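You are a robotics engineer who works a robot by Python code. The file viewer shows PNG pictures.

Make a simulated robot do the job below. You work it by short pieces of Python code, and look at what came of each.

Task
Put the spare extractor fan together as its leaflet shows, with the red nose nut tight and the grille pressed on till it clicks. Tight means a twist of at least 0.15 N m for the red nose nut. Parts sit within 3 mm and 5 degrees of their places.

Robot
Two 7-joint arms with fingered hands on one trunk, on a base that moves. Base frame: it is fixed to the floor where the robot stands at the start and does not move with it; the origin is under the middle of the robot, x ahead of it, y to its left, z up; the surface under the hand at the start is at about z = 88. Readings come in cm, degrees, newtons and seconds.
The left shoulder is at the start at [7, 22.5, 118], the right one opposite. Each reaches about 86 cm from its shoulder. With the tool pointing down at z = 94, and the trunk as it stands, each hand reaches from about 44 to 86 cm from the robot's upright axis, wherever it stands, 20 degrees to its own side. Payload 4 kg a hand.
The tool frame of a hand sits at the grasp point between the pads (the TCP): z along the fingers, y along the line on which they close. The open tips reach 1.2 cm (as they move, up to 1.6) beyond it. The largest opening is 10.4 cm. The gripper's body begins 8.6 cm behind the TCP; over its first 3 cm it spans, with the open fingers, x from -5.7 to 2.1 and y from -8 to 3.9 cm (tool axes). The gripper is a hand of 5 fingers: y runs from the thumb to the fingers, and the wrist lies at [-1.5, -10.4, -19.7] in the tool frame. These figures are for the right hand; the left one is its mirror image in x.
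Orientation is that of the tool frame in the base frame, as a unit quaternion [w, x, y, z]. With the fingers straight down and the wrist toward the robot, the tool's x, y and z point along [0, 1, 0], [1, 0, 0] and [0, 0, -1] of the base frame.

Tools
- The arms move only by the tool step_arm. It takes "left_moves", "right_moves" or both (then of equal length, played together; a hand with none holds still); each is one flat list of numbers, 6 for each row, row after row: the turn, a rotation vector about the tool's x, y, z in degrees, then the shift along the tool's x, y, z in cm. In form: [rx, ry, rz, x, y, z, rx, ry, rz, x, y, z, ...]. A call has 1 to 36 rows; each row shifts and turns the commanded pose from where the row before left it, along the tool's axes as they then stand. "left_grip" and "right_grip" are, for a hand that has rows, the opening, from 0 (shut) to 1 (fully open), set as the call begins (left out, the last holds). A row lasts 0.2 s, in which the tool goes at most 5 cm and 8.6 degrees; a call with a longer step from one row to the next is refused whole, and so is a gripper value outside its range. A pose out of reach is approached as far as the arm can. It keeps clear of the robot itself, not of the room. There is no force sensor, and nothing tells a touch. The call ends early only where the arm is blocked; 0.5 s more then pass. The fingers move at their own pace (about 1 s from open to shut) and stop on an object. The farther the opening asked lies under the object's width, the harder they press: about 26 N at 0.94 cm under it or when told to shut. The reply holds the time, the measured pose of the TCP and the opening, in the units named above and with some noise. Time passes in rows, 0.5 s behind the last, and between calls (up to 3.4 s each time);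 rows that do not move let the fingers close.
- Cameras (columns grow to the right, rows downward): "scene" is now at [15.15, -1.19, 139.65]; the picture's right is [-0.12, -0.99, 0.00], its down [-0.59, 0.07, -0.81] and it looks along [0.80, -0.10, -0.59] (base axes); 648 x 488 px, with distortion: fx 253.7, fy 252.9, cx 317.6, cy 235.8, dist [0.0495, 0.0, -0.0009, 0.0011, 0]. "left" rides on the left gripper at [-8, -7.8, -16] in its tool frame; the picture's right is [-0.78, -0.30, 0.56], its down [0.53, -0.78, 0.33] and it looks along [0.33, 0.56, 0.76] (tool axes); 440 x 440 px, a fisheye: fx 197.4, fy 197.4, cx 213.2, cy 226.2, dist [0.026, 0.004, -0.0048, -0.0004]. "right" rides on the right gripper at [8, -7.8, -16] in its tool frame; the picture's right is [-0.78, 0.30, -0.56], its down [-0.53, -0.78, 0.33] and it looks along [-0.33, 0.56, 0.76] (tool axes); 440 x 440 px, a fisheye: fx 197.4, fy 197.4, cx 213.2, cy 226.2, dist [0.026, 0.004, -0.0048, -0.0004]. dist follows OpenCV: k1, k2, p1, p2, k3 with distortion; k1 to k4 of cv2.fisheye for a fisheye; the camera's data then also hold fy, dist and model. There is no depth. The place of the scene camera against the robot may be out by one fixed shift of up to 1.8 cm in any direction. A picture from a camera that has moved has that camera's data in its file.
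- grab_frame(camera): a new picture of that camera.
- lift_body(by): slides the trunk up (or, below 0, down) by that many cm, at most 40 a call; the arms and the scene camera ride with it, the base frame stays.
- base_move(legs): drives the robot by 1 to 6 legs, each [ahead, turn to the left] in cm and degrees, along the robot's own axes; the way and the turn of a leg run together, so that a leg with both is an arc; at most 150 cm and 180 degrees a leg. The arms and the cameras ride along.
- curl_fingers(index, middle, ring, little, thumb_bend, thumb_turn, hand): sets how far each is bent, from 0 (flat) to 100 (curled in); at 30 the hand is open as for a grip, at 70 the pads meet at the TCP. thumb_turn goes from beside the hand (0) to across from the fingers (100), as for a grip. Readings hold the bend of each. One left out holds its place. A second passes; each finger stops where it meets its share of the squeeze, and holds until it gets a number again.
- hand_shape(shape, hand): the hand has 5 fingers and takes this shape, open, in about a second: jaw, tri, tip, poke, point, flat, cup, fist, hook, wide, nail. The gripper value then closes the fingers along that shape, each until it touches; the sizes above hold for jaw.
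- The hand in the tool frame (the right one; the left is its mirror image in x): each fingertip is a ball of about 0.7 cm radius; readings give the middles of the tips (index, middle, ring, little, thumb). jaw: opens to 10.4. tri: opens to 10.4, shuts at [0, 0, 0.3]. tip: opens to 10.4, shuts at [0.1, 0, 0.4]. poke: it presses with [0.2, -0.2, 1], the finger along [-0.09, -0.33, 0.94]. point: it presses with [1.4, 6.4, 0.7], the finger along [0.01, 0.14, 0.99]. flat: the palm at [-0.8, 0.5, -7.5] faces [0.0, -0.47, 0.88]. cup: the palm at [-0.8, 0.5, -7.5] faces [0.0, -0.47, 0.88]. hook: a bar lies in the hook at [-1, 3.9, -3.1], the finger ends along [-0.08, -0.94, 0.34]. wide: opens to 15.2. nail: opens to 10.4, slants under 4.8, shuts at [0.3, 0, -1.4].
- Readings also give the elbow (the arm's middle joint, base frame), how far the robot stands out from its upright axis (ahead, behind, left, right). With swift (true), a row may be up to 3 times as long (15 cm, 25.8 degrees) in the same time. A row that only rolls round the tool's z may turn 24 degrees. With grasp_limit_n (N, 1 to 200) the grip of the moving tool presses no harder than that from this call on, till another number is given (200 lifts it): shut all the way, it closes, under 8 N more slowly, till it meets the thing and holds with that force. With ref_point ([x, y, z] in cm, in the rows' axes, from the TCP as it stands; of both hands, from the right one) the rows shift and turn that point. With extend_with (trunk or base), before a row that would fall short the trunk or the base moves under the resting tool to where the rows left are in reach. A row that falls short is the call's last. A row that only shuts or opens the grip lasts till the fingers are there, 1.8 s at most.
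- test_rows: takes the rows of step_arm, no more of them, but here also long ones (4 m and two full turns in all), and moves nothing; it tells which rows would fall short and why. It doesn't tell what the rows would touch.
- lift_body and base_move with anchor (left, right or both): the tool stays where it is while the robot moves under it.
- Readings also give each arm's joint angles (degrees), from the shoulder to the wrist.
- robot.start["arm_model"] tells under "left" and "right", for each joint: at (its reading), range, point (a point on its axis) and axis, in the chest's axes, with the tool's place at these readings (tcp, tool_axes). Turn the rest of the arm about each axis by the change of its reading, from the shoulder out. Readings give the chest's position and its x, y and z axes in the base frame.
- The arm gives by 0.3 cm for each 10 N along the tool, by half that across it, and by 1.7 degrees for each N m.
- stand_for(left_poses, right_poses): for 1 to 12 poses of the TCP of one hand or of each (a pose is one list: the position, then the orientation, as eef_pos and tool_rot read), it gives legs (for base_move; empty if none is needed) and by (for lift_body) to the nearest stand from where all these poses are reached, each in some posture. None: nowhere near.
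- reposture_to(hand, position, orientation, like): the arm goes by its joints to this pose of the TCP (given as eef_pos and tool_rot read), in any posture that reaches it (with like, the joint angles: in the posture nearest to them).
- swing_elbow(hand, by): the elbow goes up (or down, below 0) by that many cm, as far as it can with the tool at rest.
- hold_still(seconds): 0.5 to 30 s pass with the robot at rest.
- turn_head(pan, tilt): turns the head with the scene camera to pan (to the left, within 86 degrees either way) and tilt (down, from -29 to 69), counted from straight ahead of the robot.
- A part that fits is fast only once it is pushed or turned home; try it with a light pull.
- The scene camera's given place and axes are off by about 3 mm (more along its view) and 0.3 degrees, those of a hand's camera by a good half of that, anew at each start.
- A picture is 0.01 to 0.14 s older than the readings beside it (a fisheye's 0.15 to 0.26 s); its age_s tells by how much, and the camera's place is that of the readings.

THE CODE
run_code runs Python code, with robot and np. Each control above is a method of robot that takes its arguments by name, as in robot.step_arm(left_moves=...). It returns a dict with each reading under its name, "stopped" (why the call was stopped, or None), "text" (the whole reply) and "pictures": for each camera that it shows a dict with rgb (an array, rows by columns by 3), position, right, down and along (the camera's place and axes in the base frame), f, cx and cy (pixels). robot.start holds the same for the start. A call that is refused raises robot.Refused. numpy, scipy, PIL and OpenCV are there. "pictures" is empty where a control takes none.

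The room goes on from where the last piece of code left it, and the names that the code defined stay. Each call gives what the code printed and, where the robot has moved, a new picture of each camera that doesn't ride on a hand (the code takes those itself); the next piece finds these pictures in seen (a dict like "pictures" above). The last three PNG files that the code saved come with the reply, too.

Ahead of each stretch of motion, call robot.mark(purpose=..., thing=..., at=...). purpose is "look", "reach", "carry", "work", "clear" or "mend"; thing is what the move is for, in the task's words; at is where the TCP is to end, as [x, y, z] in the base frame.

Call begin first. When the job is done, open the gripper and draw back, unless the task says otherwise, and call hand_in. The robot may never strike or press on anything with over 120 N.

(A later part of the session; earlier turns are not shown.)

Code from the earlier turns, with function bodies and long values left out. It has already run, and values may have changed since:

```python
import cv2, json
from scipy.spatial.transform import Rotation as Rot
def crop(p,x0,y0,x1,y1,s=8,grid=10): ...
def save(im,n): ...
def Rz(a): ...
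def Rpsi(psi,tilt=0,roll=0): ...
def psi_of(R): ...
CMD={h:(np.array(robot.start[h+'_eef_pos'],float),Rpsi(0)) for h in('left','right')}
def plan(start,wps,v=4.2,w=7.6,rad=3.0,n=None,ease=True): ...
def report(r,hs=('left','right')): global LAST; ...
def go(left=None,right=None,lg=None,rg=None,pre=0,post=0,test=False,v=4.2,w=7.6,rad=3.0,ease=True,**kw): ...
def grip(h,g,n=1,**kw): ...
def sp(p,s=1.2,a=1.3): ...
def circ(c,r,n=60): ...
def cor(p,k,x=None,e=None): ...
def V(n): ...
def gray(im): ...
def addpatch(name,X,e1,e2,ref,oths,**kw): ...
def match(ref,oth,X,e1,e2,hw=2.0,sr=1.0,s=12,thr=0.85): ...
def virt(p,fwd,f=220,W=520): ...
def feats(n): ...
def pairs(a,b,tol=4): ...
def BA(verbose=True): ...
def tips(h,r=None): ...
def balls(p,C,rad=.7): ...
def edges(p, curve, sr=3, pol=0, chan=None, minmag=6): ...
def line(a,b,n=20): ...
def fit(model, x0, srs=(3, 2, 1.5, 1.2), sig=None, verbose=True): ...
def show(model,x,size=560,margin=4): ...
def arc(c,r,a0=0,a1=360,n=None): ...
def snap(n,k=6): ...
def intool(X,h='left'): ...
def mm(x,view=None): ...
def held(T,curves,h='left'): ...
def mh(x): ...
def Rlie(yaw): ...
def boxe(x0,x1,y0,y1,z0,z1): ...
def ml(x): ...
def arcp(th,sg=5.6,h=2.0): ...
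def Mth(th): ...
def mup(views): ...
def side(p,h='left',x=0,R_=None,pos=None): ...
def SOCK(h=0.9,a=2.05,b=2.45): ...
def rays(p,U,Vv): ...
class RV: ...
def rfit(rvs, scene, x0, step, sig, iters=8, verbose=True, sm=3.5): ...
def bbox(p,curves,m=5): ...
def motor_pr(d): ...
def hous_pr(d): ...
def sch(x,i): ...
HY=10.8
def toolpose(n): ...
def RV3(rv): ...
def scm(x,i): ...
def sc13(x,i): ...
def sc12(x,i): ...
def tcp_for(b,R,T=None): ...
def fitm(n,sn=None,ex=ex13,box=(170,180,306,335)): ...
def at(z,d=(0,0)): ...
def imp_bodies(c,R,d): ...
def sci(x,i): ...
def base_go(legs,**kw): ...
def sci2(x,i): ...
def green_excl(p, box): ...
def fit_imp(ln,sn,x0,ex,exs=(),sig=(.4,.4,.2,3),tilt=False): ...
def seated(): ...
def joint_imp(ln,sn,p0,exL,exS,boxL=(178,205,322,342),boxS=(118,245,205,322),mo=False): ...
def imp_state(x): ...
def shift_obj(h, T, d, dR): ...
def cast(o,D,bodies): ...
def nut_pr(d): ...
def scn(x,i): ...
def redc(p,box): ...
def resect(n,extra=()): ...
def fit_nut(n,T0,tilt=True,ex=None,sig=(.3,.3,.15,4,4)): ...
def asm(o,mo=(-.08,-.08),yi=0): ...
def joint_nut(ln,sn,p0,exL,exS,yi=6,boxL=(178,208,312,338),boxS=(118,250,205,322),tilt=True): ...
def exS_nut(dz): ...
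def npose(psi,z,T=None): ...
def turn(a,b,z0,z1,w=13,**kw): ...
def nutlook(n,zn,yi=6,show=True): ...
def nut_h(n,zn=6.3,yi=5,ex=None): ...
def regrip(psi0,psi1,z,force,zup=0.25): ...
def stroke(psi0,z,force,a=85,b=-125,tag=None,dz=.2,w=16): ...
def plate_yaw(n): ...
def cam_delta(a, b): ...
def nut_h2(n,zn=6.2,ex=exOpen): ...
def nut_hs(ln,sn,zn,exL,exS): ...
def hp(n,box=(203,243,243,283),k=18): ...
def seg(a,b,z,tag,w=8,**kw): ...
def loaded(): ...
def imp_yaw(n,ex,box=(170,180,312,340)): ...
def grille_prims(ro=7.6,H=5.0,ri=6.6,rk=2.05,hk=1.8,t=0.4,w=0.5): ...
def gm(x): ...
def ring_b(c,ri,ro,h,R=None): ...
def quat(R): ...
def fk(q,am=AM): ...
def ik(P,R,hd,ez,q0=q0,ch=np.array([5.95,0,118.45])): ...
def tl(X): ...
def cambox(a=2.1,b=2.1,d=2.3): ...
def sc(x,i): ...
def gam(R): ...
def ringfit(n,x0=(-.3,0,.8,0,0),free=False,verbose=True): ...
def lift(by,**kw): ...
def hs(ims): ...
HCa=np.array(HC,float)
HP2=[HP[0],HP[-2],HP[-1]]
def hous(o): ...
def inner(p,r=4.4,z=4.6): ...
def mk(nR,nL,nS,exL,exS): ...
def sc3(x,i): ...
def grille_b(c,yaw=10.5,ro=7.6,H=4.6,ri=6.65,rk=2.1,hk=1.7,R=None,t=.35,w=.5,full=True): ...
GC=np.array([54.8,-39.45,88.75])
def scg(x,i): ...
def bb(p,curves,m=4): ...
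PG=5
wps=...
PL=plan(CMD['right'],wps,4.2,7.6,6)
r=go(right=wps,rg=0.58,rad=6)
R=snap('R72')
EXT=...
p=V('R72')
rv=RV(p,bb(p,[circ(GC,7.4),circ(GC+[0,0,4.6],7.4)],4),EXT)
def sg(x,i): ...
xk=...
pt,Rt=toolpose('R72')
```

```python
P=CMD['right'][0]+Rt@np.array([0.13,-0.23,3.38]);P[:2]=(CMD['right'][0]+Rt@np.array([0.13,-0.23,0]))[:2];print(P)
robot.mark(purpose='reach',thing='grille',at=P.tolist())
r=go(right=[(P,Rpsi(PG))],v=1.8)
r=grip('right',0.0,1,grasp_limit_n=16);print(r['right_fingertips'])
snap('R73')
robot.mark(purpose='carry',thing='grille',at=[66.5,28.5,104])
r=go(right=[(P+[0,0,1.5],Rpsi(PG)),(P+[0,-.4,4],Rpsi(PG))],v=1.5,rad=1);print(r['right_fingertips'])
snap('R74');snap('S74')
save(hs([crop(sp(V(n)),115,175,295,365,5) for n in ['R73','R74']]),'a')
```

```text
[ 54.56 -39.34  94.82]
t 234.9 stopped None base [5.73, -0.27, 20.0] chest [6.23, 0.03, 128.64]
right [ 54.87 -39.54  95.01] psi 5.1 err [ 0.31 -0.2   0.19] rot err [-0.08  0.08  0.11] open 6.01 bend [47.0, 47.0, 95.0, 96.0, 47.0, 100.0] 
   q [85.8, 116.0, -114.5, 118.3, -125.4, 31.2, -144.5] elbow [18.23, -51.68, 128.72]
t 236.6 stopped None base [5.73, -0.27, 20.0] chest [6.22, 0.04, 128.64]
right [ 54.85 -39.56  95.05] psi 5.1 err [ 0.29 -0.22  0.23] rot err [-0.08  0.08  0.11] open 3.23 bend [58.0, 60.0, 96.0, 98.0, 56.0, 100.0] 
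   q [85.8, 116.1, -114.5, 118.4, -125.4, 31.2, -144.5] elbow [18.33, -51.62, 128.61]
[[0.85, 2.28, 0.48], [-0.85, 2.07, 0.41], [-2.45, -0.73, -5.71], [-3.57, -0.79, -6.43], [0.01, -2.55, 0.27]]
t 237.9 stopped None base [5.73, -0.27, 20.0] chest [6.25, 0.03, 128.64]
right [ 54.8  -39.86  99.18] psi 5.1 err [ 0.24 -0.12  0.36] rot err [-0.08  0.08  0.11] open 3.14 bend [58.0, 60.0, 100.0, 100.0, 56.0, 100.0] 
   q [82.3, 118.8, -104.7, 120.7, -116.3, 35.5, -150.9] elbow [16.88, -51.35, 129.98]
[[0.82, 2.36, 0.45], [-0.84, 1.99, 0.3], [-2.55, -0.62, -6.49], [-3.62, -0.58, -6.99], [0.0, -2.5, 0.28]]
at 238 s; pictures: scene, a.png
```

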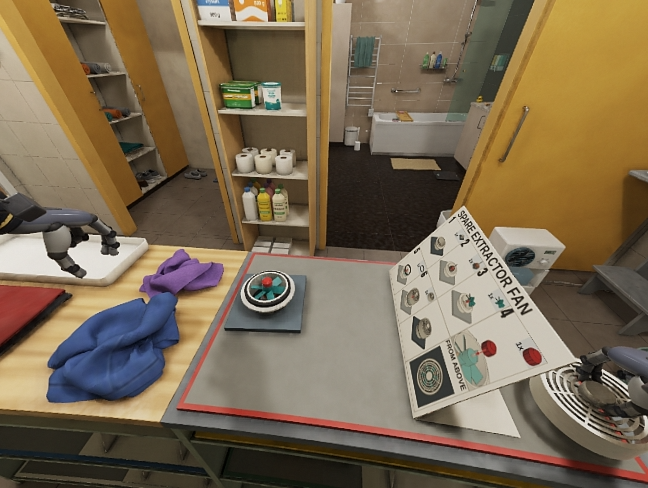

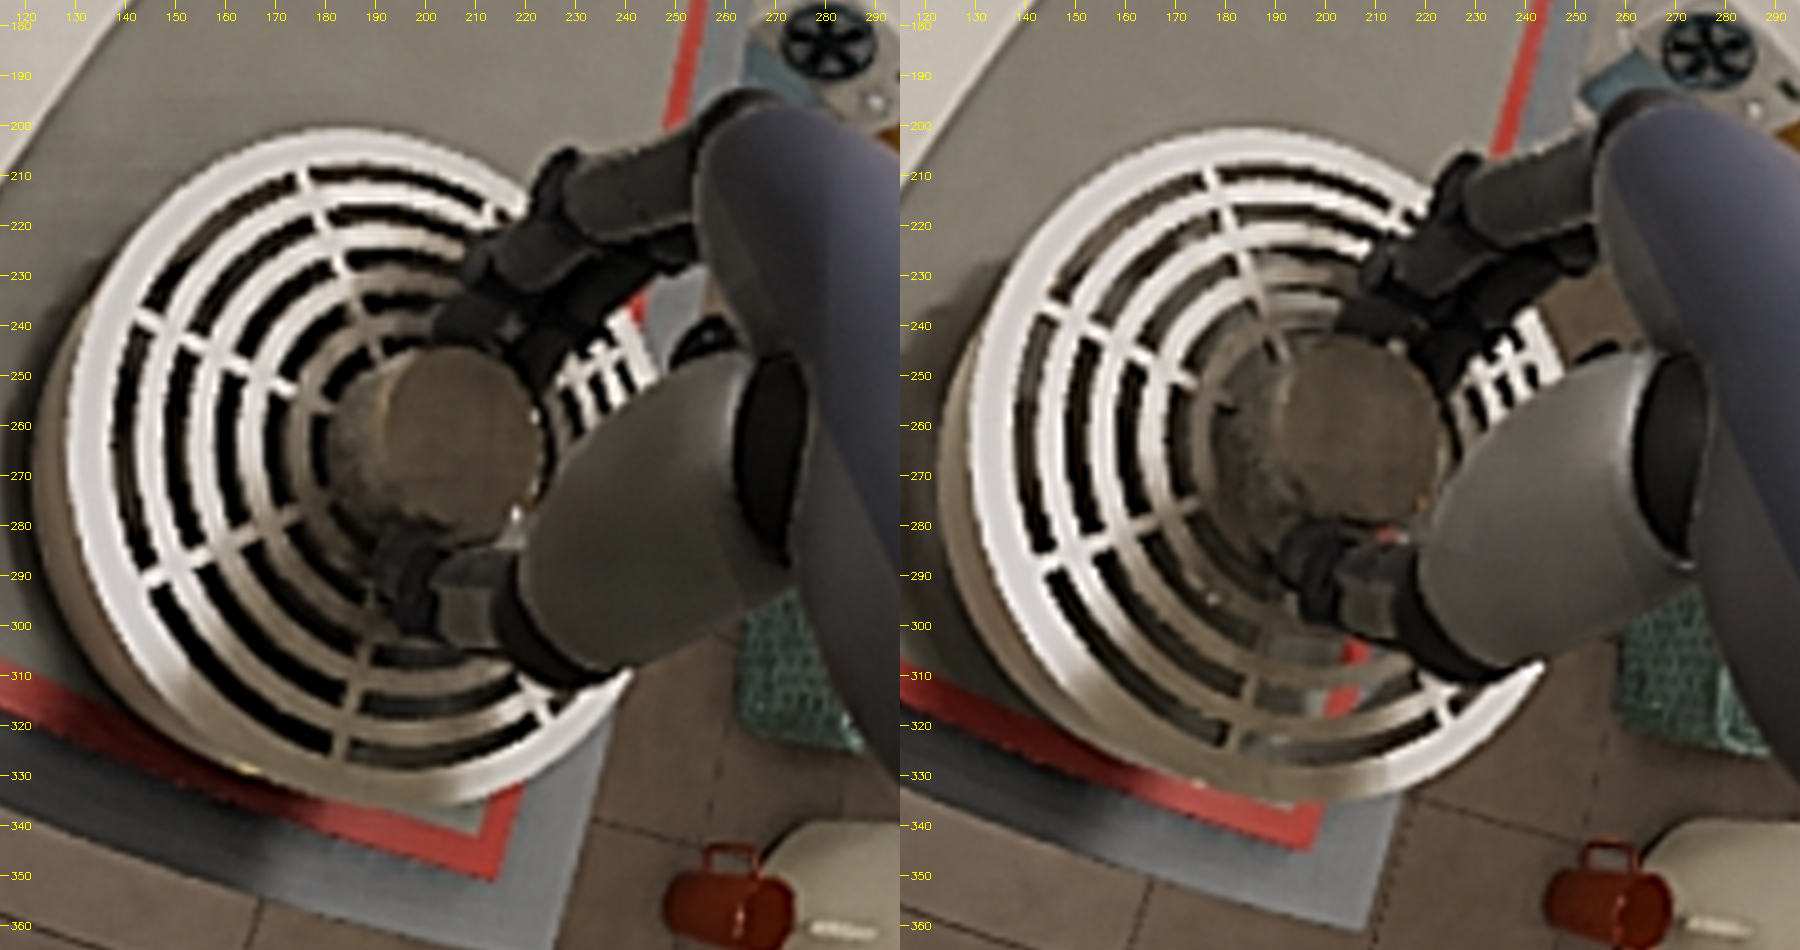

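```python
EXG=[np.array([[200,243],[206,224],[219,218],[222,203],[250,190],[300,190],[300,320],[244,308],[228,315],[213,308],[195,305],[187,294],[190,280],[204,279],[217,283],[219,276],[228,262],[244,248],[244,232],[236,237],[226,256],[216,248]])]
def grfit(n,x0,verbose=True,it=12):
    p=V(n);pt,Rt=toolpose(n);F=np.diag([1,-1,-1.])
    def sc(x,i):
        R=Rt@Rot.from_rotvec([x[3],x[4],0],degrees=True).as_matrix()@F
        top_=pt+Rt@np.array(x[:3])
        return grille_b(top_-R[:,2]*4.45,x[5],7.34,4.45,6.52,2.1,1.5,R=R,w=.55)
    rv=RV(p,(117,195,252,340),EXG)
    x=rfit([rv],sc,list(x0),[.05,.05,.06,.6,.6,.6],[1,1,1,10,10,10],iters=it,verbose=verbose)
    return x,rv,sc
# spoke yaw in the flipped tool frame
F=np.diag([1,-1,-1.]);v=(Rpsi(5.2)@F).T@np.array([np.cos(np.radians(10.46)),np.sin(np.radians(10.46)),0]);y0=np.degrees(np.arctan2(v[1],v[0]))%45;print(y0)
ga,rva,sca=grfit('R73',[0,0,1.76,0,0,y0])
gb,rvb,scb=grfit('R74',ga)
snap('R75');gc,rvc,scc=grfit('R75',gb)
save(hs([rva.pic(sca(ga,0),800),rvb.pic(scb(gb,0),800)]),'a')
```

```text
5.260000000000005
it 9 res 0.0344 [0.01, -0.29, 1.64, -0.13, 0.21, 5.24] 
  sd [0.0, 0.0, 0.01, 0.06, 0.07, 0.05]
it 5 res 0.0330 [0.01, -0.19, 1.63, 0.06, -1.59, 3.59] 
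  sd [0.0, 0.0, 0.01, 0.06, 0.07, 0.05]
it 0 res 0.0326 [0.01, -0.19, 1.63, 0.07, -1.61, 3.56] 
  sd [0.0, 0.0, 0.01, 0.06, 0.07, 0.05]
at 238 s; pictures: a.png
```

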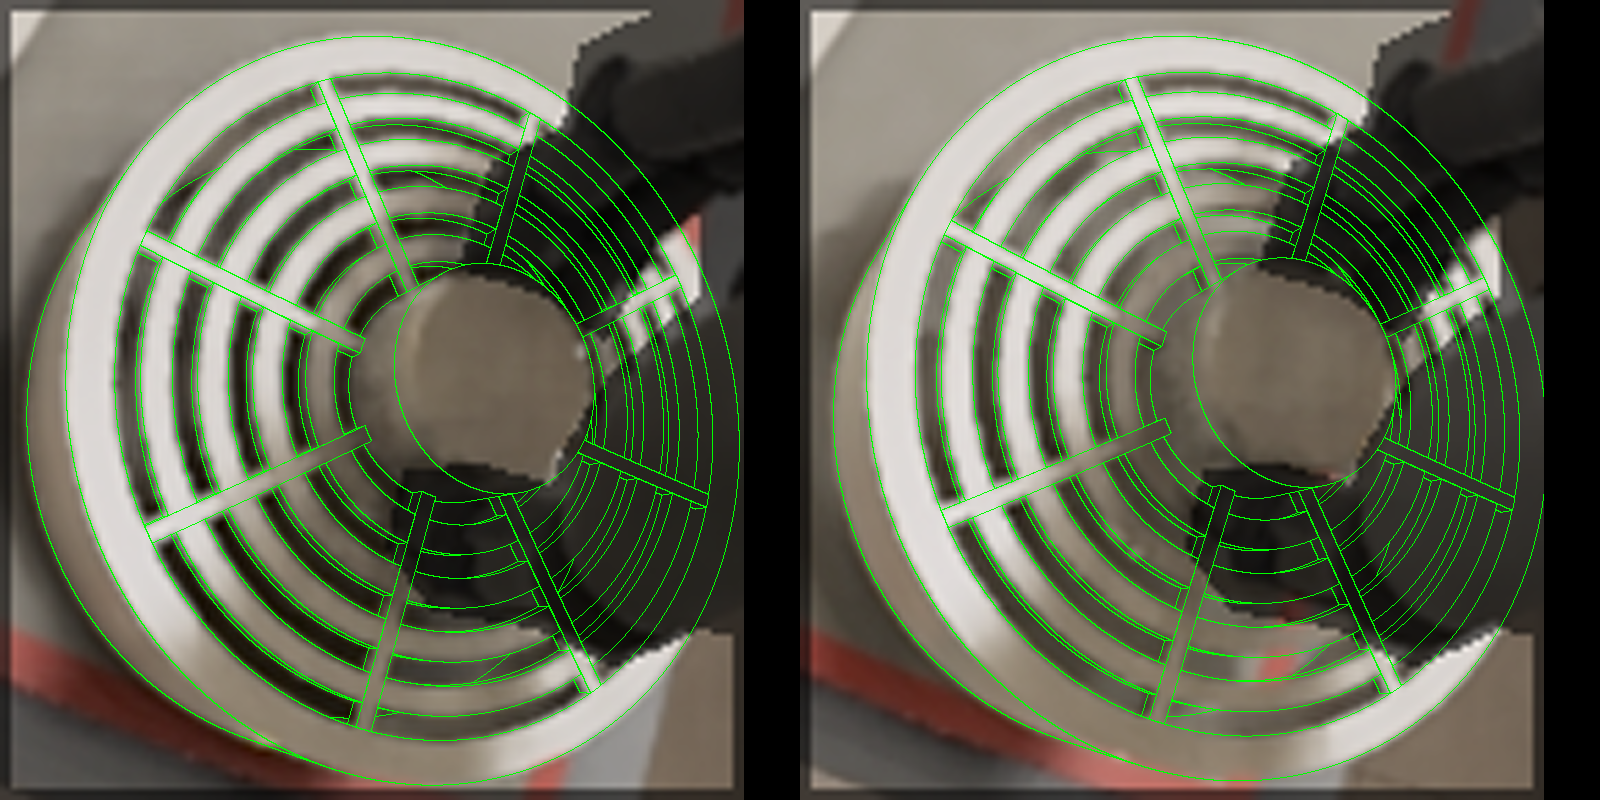

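```python
robot.mark(purpose='carry',thing='grille',at=[66.5,28.5,102.2])
w1=[(np.array([55,-41,108.]),Rpsi(4)),(np.array([58.5,-38.5,124.]),Rpsi(4))]
w2=[(np.array([64,-22,127.]),Rpsi(14)),(np.array([69,10,124.]),Rpsi(36)),(np.array([66.7,28.4,109.]),Rpsi(51)),(np.array([66.5,28.6,102.6]),Rpsi(52))]
go(right=w1+w2+[(np.array([66.5,28.6,98.5]),Rpsi(52))],test=True,rad=6)
r=go(right=w1,v=3.5,rad=5);print(r['right_fingertips'])
snap('R76');gd,rvd,scd=grfit('R76',gb)
```

```text
28 rows: every row is in reach
right fingertips at the last pose, as now bent (base frame): [[67.2, 30.9, 98.1], [68.4, 29.6, 98.2], [68.1, 26.6, 105.0], [69.0, 25.9, 105.5], [64.9, 26.6, 98.2]]
t 240.1 stopped None base [5.73, -0.27, 20.0] chest [5.96, -0.05, 128.2]
right [ 58.83 -38.44 124.3 ] psi 4.2 err [0.33 0.06 0.3 ] rot err [-0.17  0.16  0.21] open 3.01 bend [58.0, 60.0, 100.0, 100.0, 57.0, 100.0] 
   q [82.6, 108.9, -54.7, 112.3, -89.9, 80.6, -159.2] elbow [22.75, -51.78, 130.76]
[[0.94, 2.25, 0.42], [-0.84, 1.99, 0.3], [-2.58, -0.45, -6.61], [-3.68, -0.54, -7.13], [0.0, -2.5, 0.28]]
it 2 res 0.0332 [-0.01, -0.17, 1.65, -0.09, -1.78, 4.17] 
  sd [0.0, 0.0, 0.01, 0.07, 0.07, 0.06]
at 240 s; pictures: scene
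```

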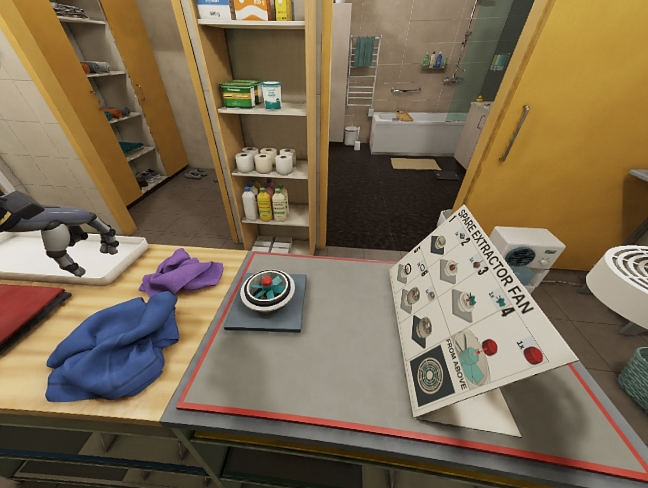

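```python
RG=Rpsi(51.7,0.05,1.75)
w2=[(np.array([64,-22,127.]),Rpsi(14)),(np.array([69,10,124.]),Rpsi(36)),(np.array([66.9,28.2,110.]),RG),(np.array([66.7,28.45,102.5]),RG)]
robot.mark(purpose='carry',thing='grille',at=[66.7,28.45,102.5])
r=go(right=w2,v=3.8,rad=5);print(r['right_fingertips'])
S=snap('S77');R=snap('R77');L=snap('L77')
ge,rve,sce=grfit('R77',gd)
save(hs([crop(sp(R),105,175,295,365,5),crop(sp(L),295,100,390,200,9.5)]),'a')
save(crop(sp(S),225,240,310,325,10),'b')
```

```text
t 245.2 stopped None base [5.73, -0.27, 20.0] chest [6.12, -0.01, 128.44]
right [ 66.64  28.5  102.44] psi 51.9 err [-0.06  0.05 -0.06] rot err [-0.37  0.18  0.24] open 3.01 bend [58.0, 60.0, 100.0, 100.0, 57.0, 100.0] 
   q [74.1, 7.1, -73.5, 63.4, -123.5, 60.9, -155.6] elbow [50.95, -9.69, 120.01]
[[0.9, 2.17, 0.34], [-0.85, 1.94, 0.27], [-2.58, -0.45, -6.61], [-3.68, -0.54, -7.13], [-0.13, -2.51, 0.29]]
it 3 res 0.0390 [0.02, -0.18, 1.65, -0.21, -1.23, 4.63] 
  sd [0.0, 0.0, 0.01, 0.06, 0.07, 0.05]
at 245 s; pictures: scene, a.png, b.png
```

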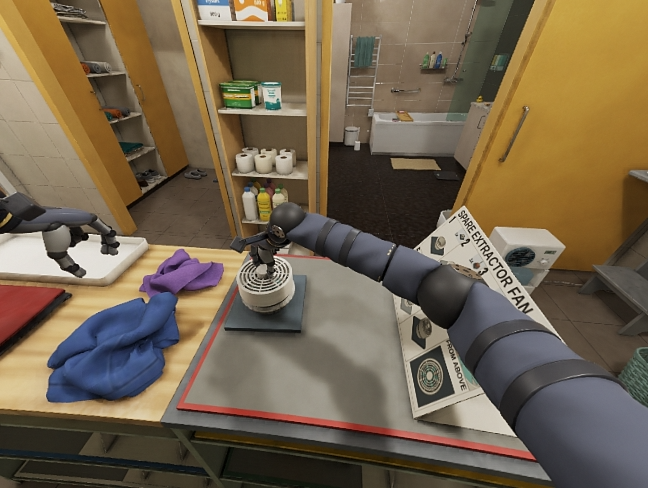

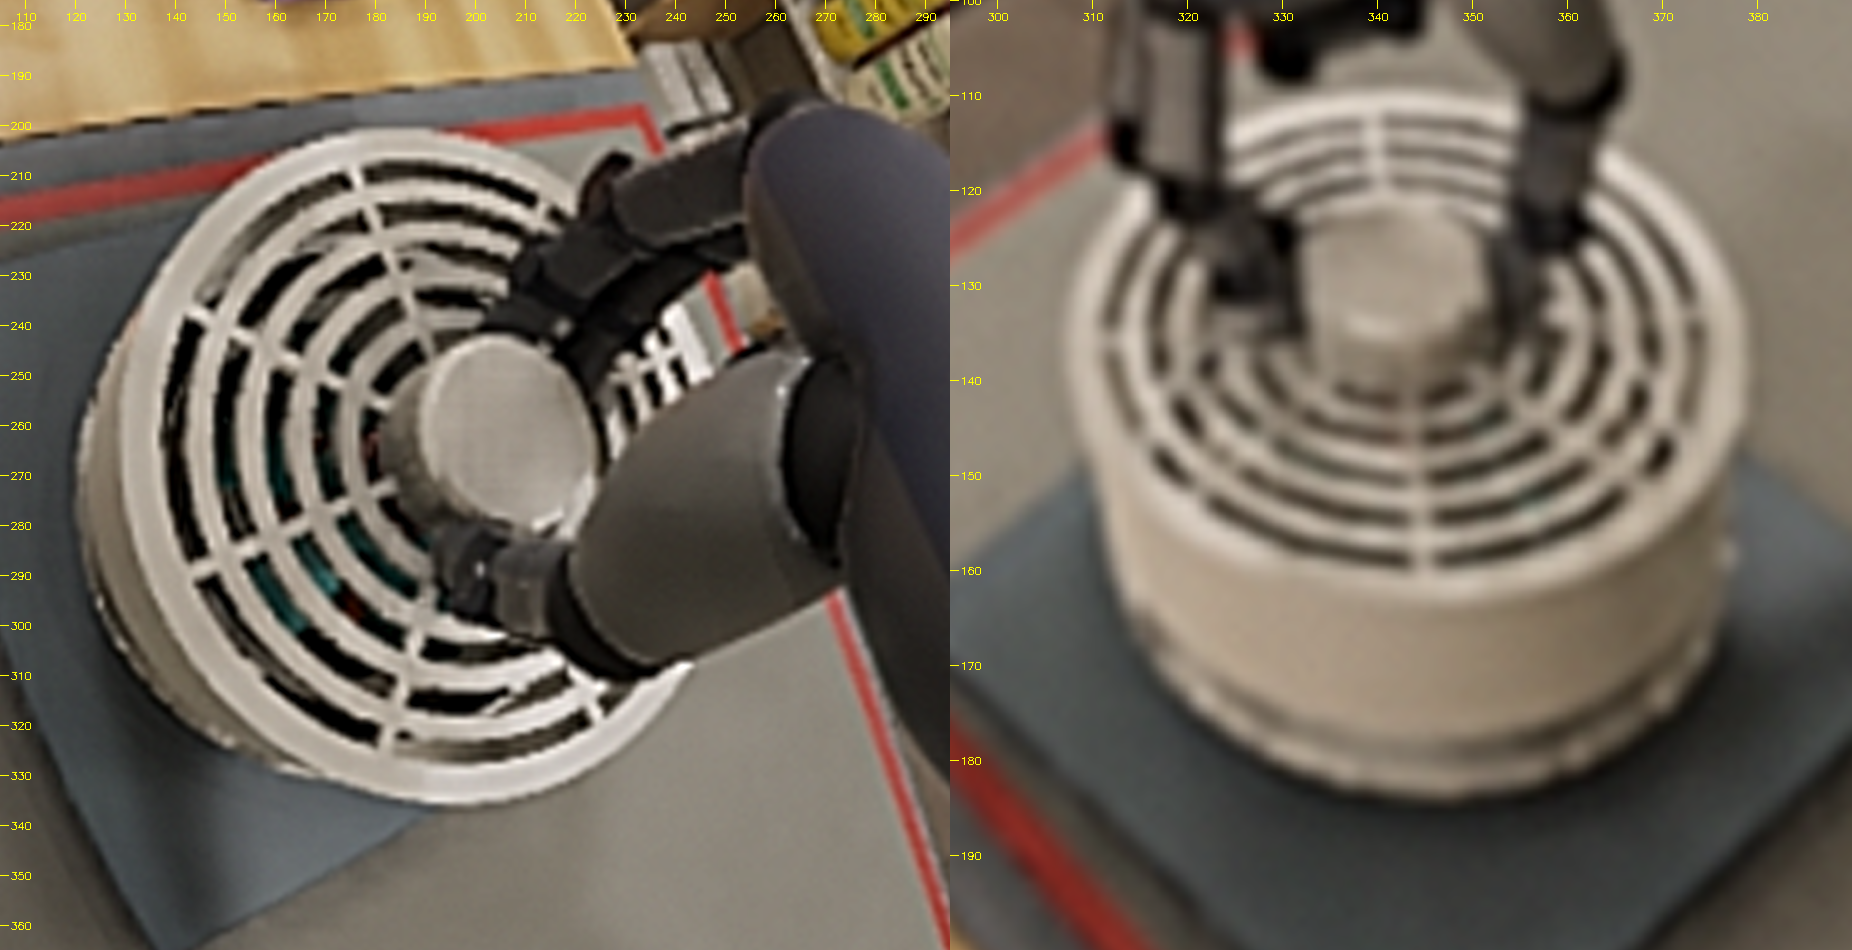

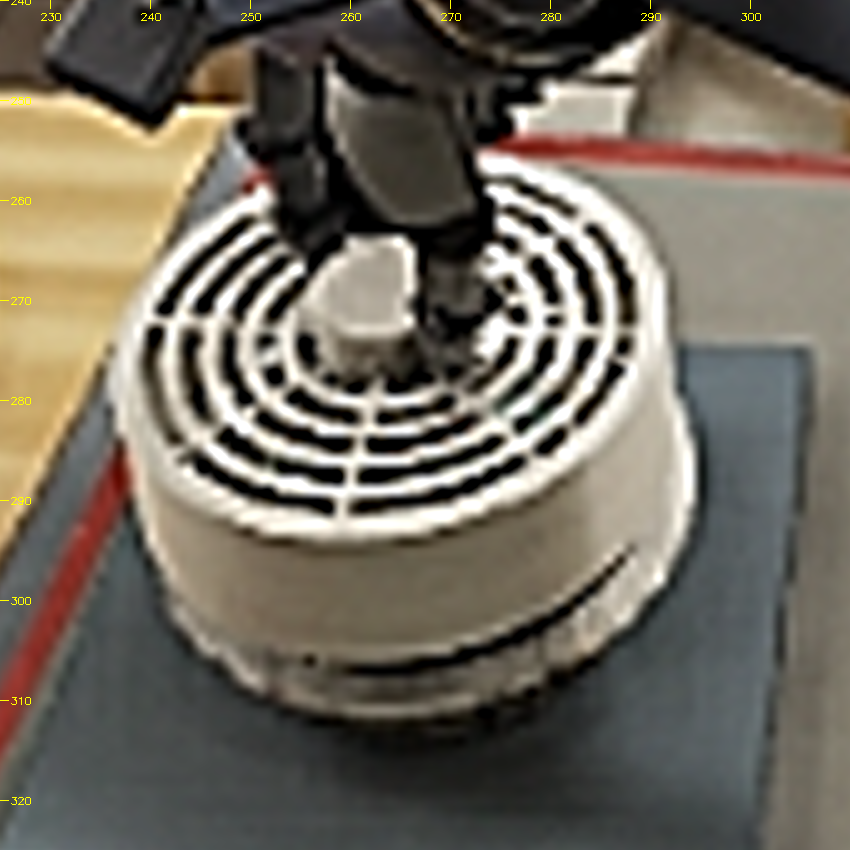

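```python
def mkg(nR,nL,nS,dl=0,ds=0):
    R,L,S=V(nR),V(nL),V(nS)
    eL=[np.array([[308,90],[325,90],[325,121],[333,122],[333,137],[322,137],[316,122],[308,118]])+[0,dl],np.array([[353,90],[368,90],[364,126],[359,138],[350,138],[350,123]])+[0,dl],np.array([[290,90],[390,90],[390,106],[290,106]])+[0,dl]]
    eS=[np.array([[247,235],[292,235],[276,256],[275,279],[265,279],[265,264],[258,266],[252,266]])+[0,ds]]
    return [RV(R,(98,196,252,372),EXG+[np.array([[90,190],[260,190],[200,203],[150,212],[90,224]])]),RV(L,(296,100,392,196),eL),RV(S,(222,250,310,334),eS)]
def scG(x,i):
    o=x[6+3*i:9+3*i];Rg=Rot.from_rotvec([x[3],x[4],0],degrees=True).as_matrix()
    return [(HCa+o,Rz(HY),HP2),ring_b(HCa+o+[.04,0,3.92],5.68,6.41,.88)]+grille_b(HCa+o+x[:3],x[5],7.34,4.45,6.52,2.05,1.5,R=Rg,w=.55)
rvG=mkg('R77','L77','S77')
x0=[0,0,5.9,0,0,11]+[.1,-.1,.1,-.1,0,.2,0,.3,0]
xG=rfit(rvG,scG,x0,[.05,.05,.06,.5,.5,.6]+[.05]*9,[1,1,1,3,3,5]+[.3]*9,iters=14)
save(hs([v.pic(scG(xG,i),640) for i,v in enumerate(rvG)]),'a')
```

```text
it 11 res 0.0289 [-0.18, 0.13, 5.94, 0.04, 0.08, 11.64, 0.3, -0.05, 0.04, -0.05, 0.03, 0.16, -0.05, 0.33, -0.12] 
  sd [0.01, 0.01, 0.01, 0.05, 0.05, 0.05, 0.01, 0.01, 0.01, 0.02, 0.01, 0.03, 0.01, 0.01, 0.01]
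at 245 s; pictures: a.png
```

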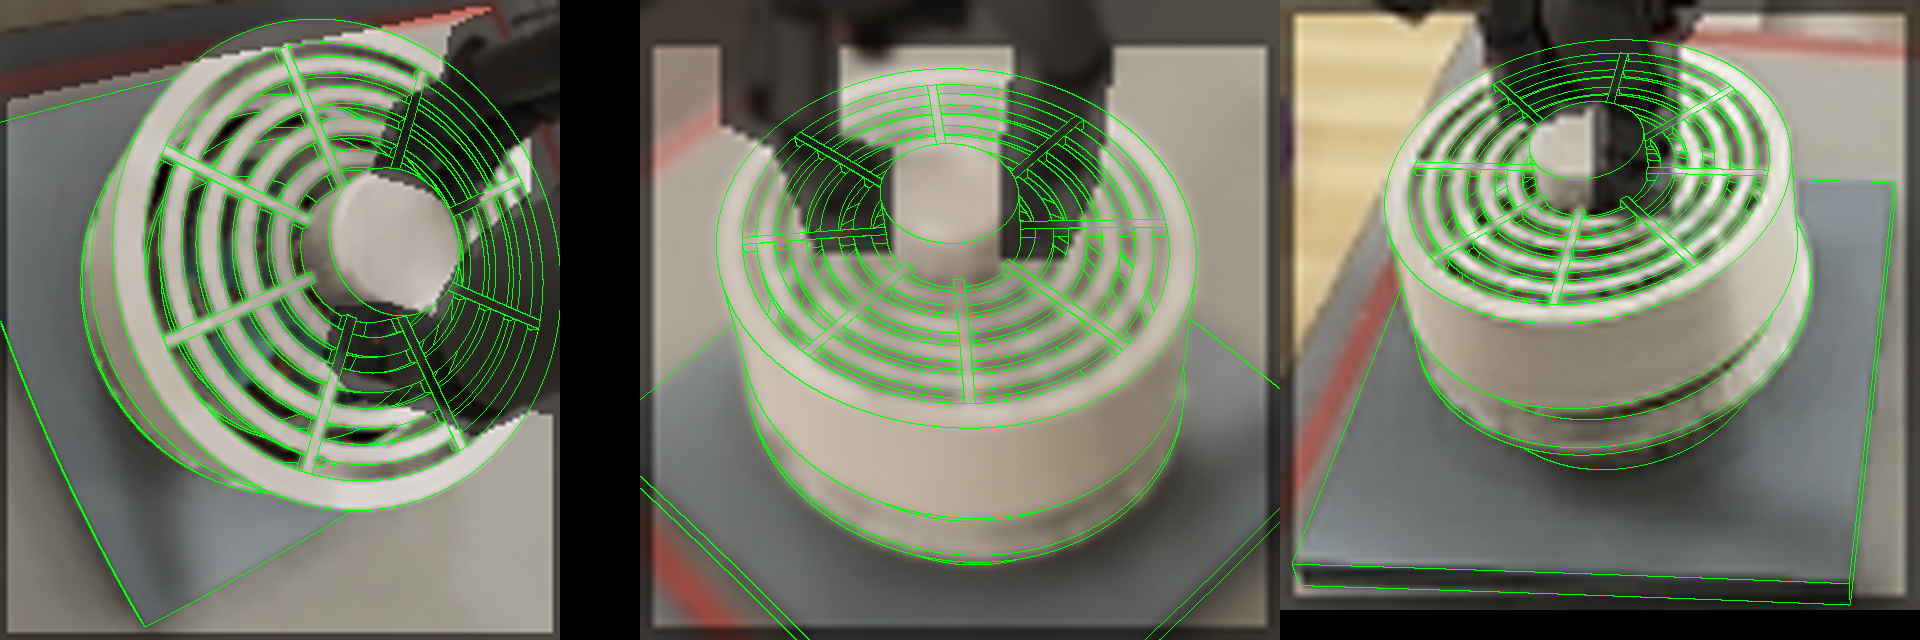

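```python
RG=Rz(-0.8)@RG
P=CMD['right'][0]+[0.2,-0.13,0]
robot.mark(purpose='carry',thing='grille',at=(P+[0,0,-2.0]).tolist())
r=go(right=[(P+[0,0,-0.5],RG),(P+[0,0,-1.5],RG)],v=0.5,rad=.2);print(r['right_fingertips'])
S=snap('S78');R=snap('R78');L=snap('L78')
rvG=mkg('R78','L78','S78',5,5)
x0=list(xG);x0[:3]=[0,0,4.45];x0[5]=10.8
xG2=rfit(rvG,scG,x0,[.05,.05,.06,.5,.5,.6]+[.05]*9,[1,1,1,3,3,5]+[.3]*9,iters=14)
gf,_,_=grfit('R78',ge)
save(hs([v.pic(scG(xG2,i),640) for i,v in enumerate(rvG)]),'a')
save(hs([crop(sp(S),225,240,310,325,10),crop(sp(L),295,100,390,200,8.5)]),'b')
```

```text
t 246.5 stopped None base [5.73, -0.27, 20.0] chest [6.11, -0.02, 128.44]
right [ 66.75  28.39 101.02] psi 51.5 err [-0.15  0.07  0.02] rot err [-0.31  0.04  0.57] open 3.0 bend [58.0, 60.0, 100.0, 100.0, 57.0, 100.0] 
   q [73.0, 7.2, -74.2, 63.0, -124.4, 59.6, -155.1] elbow [51.07, -9.89, 119.57]
[[0.8, 2.19, 0.39], [-0.87, 1.97, 0.4], [-2.58, -0.45, -6.61], [-3.68, -0.54, -7.13], [0.02, -2.48, 0.3]]
it 9 res 0.0306 [-0.03, 0.01, 4.41, 0.02, 0.62, 9.69, 0.13, -0.01, 0.04, -0.07, 0.01, 0.37, -0.04, 0.31, -0.13] 
  sd [0.01, 0.01, 0.01, 0.05, 0.05, 0.05, 0.01, 0.01, 0.01, 0.02, 0.01, 0.03, 0.01, 0.01, 0.02]
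it 5 res 0.0385 [0.03, -0.18, 1.66, 0.1, -0.67, 3.27] 
  sd [0.0, 0.0, 0.01, 0.06, 0.07, 0.05]
at 247 s; pictures: scene, a.png, b.png
```

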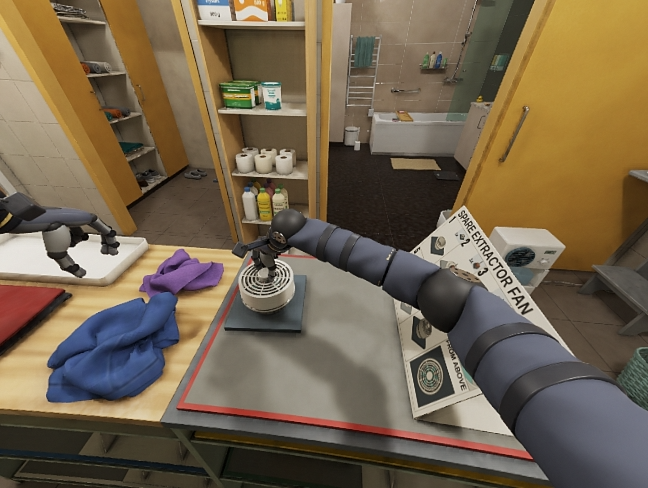

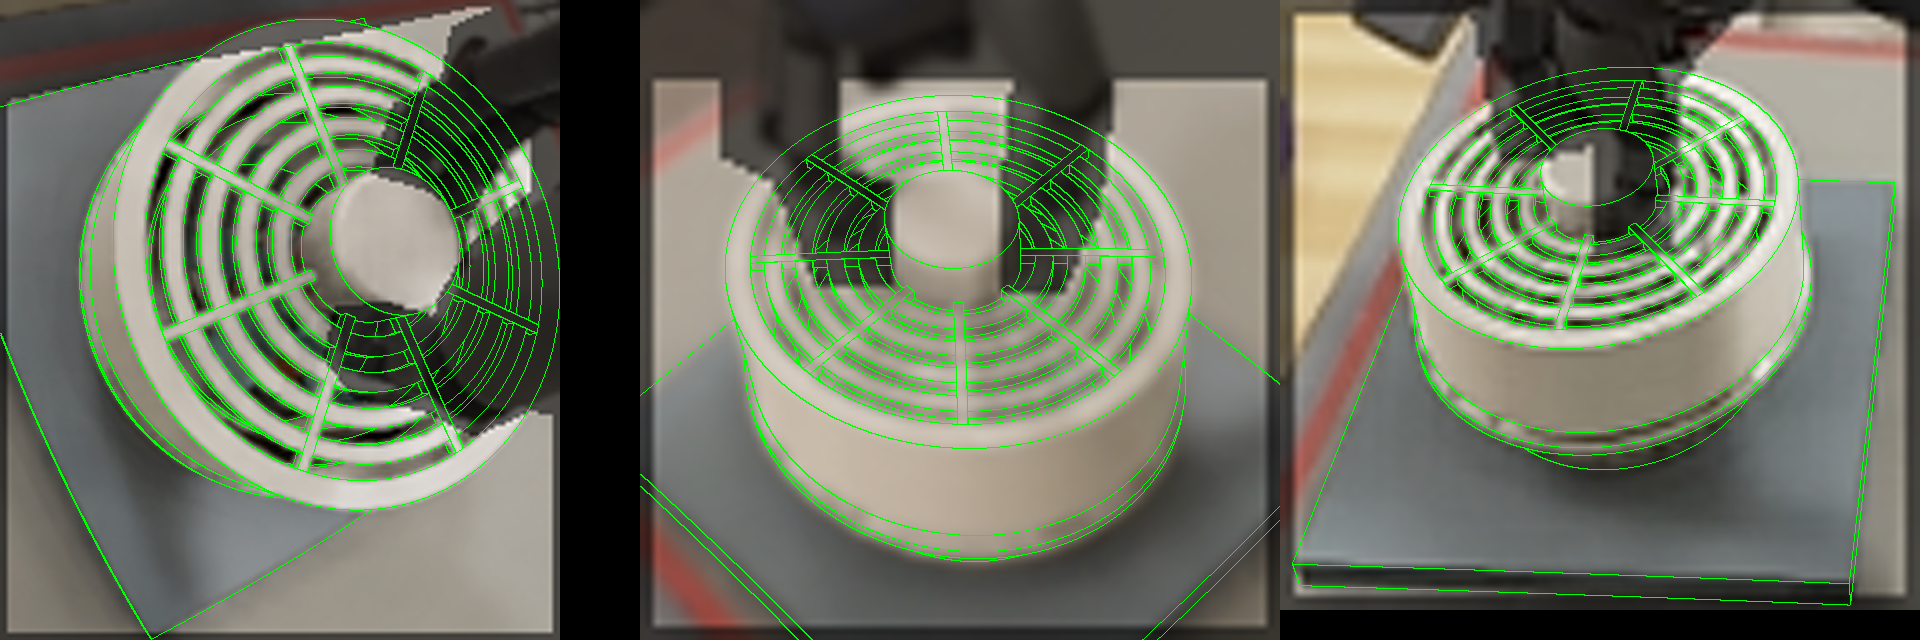

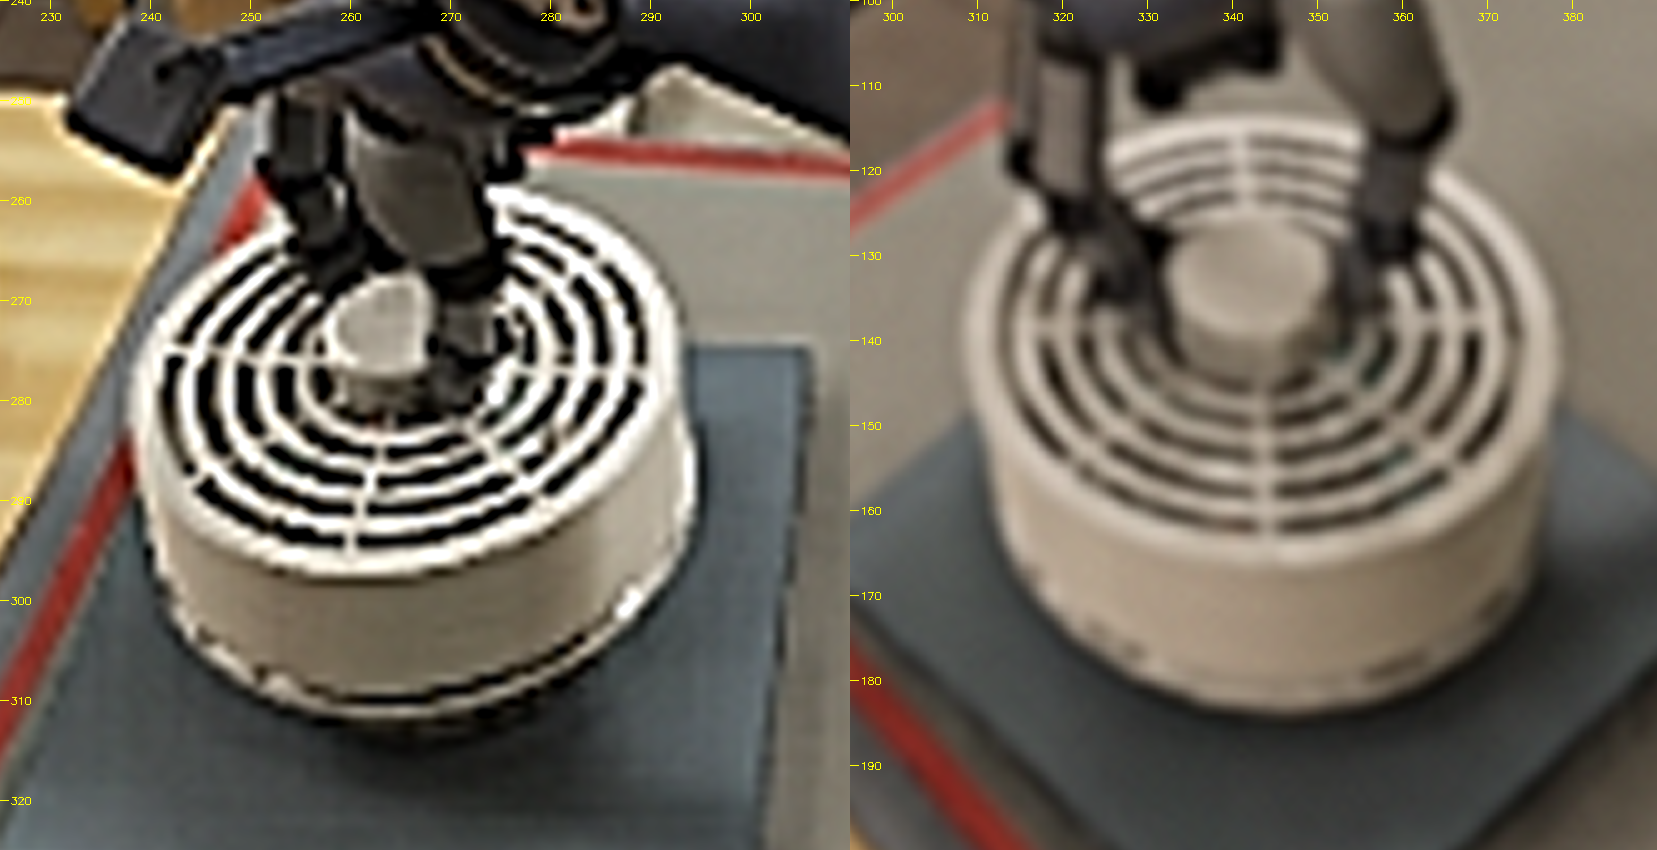

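```python
RG=Rz(0.9)@RG
P0=CMD['right'][0].copy()
robot.mark(purpose='work',thing='grille',at=(P0+[0,0,-0.5]).tolist())
r=go(right=[(P0+[0.02,0,-1.3],RG)],v=0.3);print(r['right_fingertips'])
S=snap('S79');R=snap('R79');L=snap('L79')
rvG=mkg('R79','L79','S79',7,7)
x0=list(xG2);x0[:3]=[0,0,4.1];x0[5]=10.5
xG3=rfit(rvG,scG,x0,[.05,.05,.06,.5,.5,.6]+[.05]*9,[1,1,1,3,3,5]+[.3]*9,iters=14)
gg,_,_=grfit('R79',gf)
print(toolpose('R78')[0],toolpose('R79')[0])
save(hs([v.pic(scG(xG3,i),640) for i,v in enumerate(rvG)]),'a')
save(hs([crop(sp(S),225,240,310,325,10),crop(sp(L),295,100,390,200,8.5)]),'b')
```

```text
t 247.8 stopped None base [5.73, -0.27, 20.0] chest [5.97, -0.1, 128.52]
right [ 66.86  28.34 100.71] psi 51.9 err [-0.06  0.02  1.01] rot err [ 0.06 -0.33  0.13] open 3.07 bend [58.0, 61.0, 100.0, 100.0, 56.0, 100.0] 
   q [72.7, 7.1, -74.3, 62.4, -124.2, 58.4, -156.0] elbow [50.84, -9.94, 119.14]
[[0.8, 2.19, 0.39], [-0.82, 1.88, 0.35], [-2.58, -0.45, -6.61], [-3.68, -0.54, -7.13], [0.0, -2.6, 0.23]]
it 13 res 0.0295 [-0.02, -0.03, 4.32, 0.05, 0.12, 9.62, 0.29, -0.16, 0.0, -0.07, 0.02, 0.06, -0.03, 0.29, -0.11] 
  sd [0.01, 0.01, 0.01, 0.05, 0.05, 0.05, 0.01, 0.01, 0.01, 0.02, 0.01, 0.02, 0.01, 0.01, 0.01]
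it 3 res 0.0379 [0.02, -0.2, 1.6, 0.23, -1.11, 2.71] 
  sd [0.0, 0.0, 0.01, 0.06, 0.07, 0.05]
[ 66.83  28.55 100.97] [ 66.98  28.38 100.78]
at 248 s; pictures: scene, a.png, b.png
```

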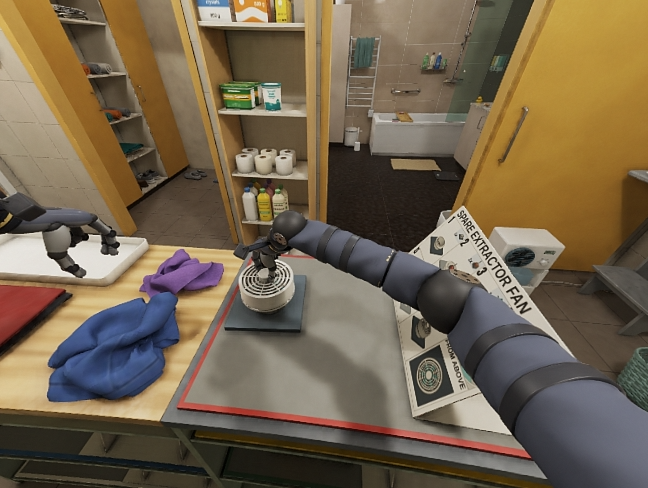

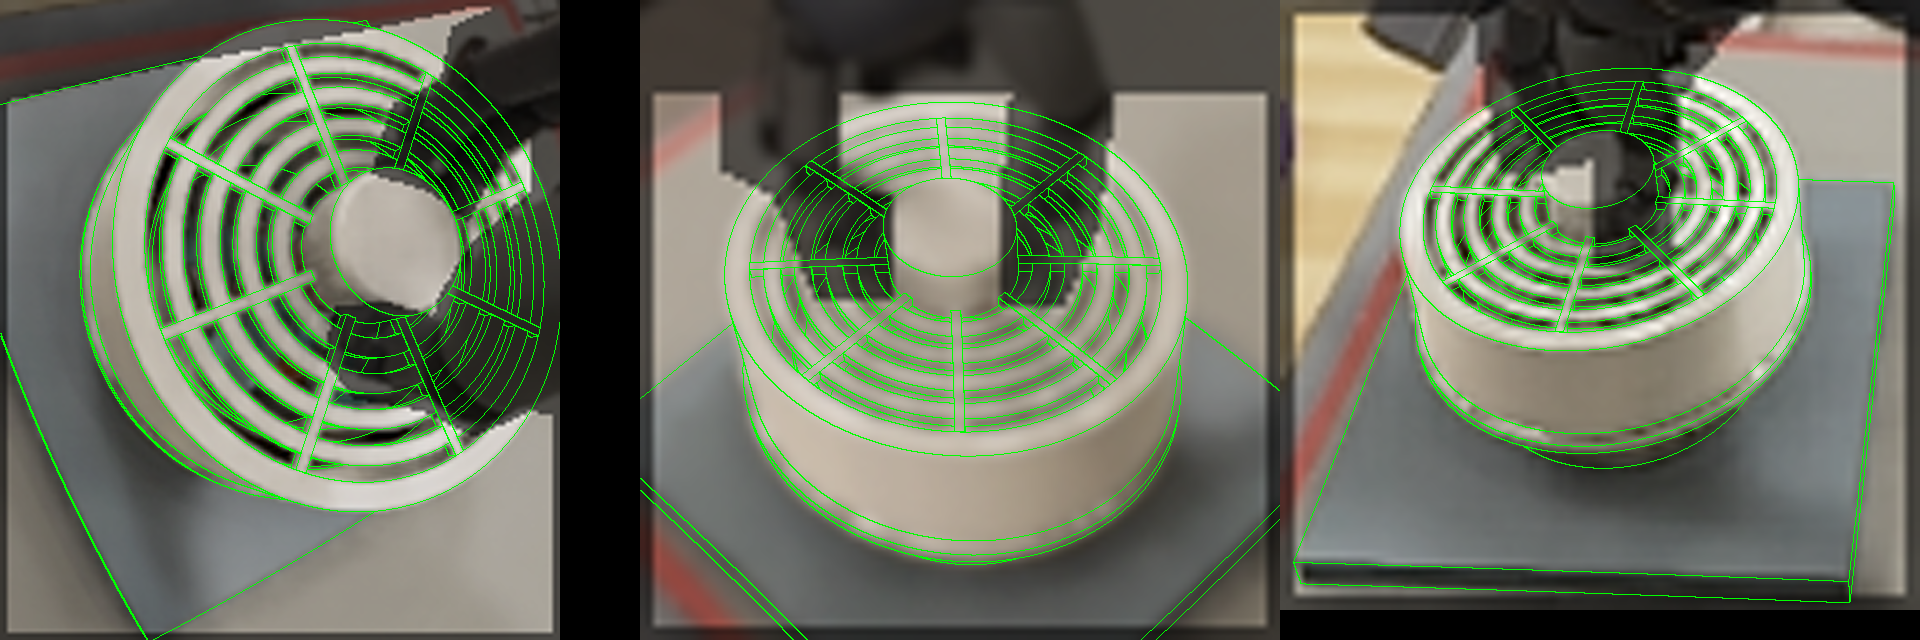

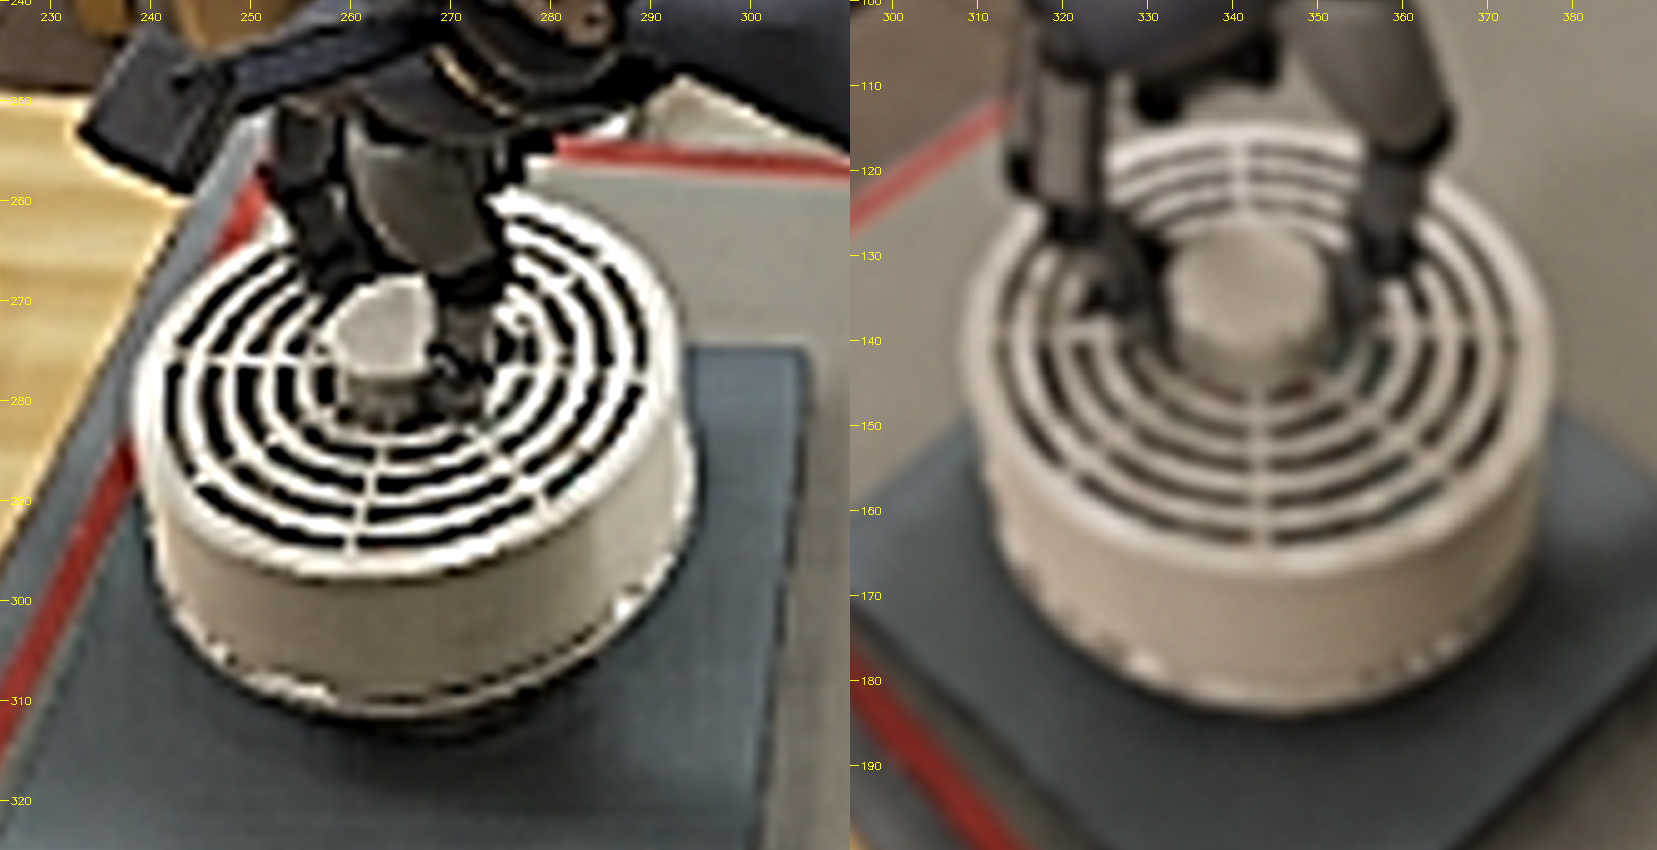

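```python
r=go(right=[(P0+[0.02,0,-2.0],RG)],v=0.3);print(r['right_fingertips'])
S=snap('S80');R=snap('R80');L=snap('L80')
rvG=mkg('R80','L80','S80',7,7)
x0=list(xG3);x0[2]=4.15
xG4=rfit(rvG,scG,x0,[.05,.05,.06,.5,.5,.6]+[.05]*9,[1,1,1,3,3,5]+[.3]*9,iters=14)
gh,_,_=grfit('R80',gg)
print(toolpose('R79')[0],toolpose('R80')[0])
save(hs([crop(sp(S),225,240,310,325,10),crop(sp(L),295,100,390,200,8.5)]),'b')
```

```text
t 248.6 stopped None base [5.73, -0.27, 20.0] chest [5.77, -0.07, 128.46]
right [ 66.85  28.31 100.68] psi 51.8 err [-0.07 -0.01  1.68] rot err [ 0.2  -0.26  0.02] open 3.18 bend [58.0, 61.0, 100.0, 100.0, 56.0, 100.0] 
   q [72.6, 7.0, -74.3, 62.0, -124.0, 58.1, -156.3] elbow [51.14, -9.87, 119.23]
[[0.8, 2.19, 0.39], [-0.88, 2.0, 0.25], [-2.58, -0.45, -6.61], [-3.68, -0.54, -7.13], [0.01, -2.45, 0.29]]
it 9 res 0.0295 [-0.04, -0.01, 4.35, 0.07, 0.05, 9.64, 0.16, -0.18, 0.05, -0.18, 0.01, 0.19, -0.02, 0.26, -0.12] 
  sd [0.01, 0.01, 0.01, 0.05, 0.05, 0.05, 0.01, 0.01, 0.01, 0.02, 0.01, 0.03, 0.01, 0.01, 0.01]
it 1 res 0.0371 [0.02, -0.21, 1.58, 0.31, -1.21, 2.66] 
  sd [0.0, 0.0, 0.01, 0.06, 0.07, 0.05]
[ 66.98  28.38 100.78] [ 66.82  28.39 100.83]
at 249 s; pictures: scene, b.png
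```

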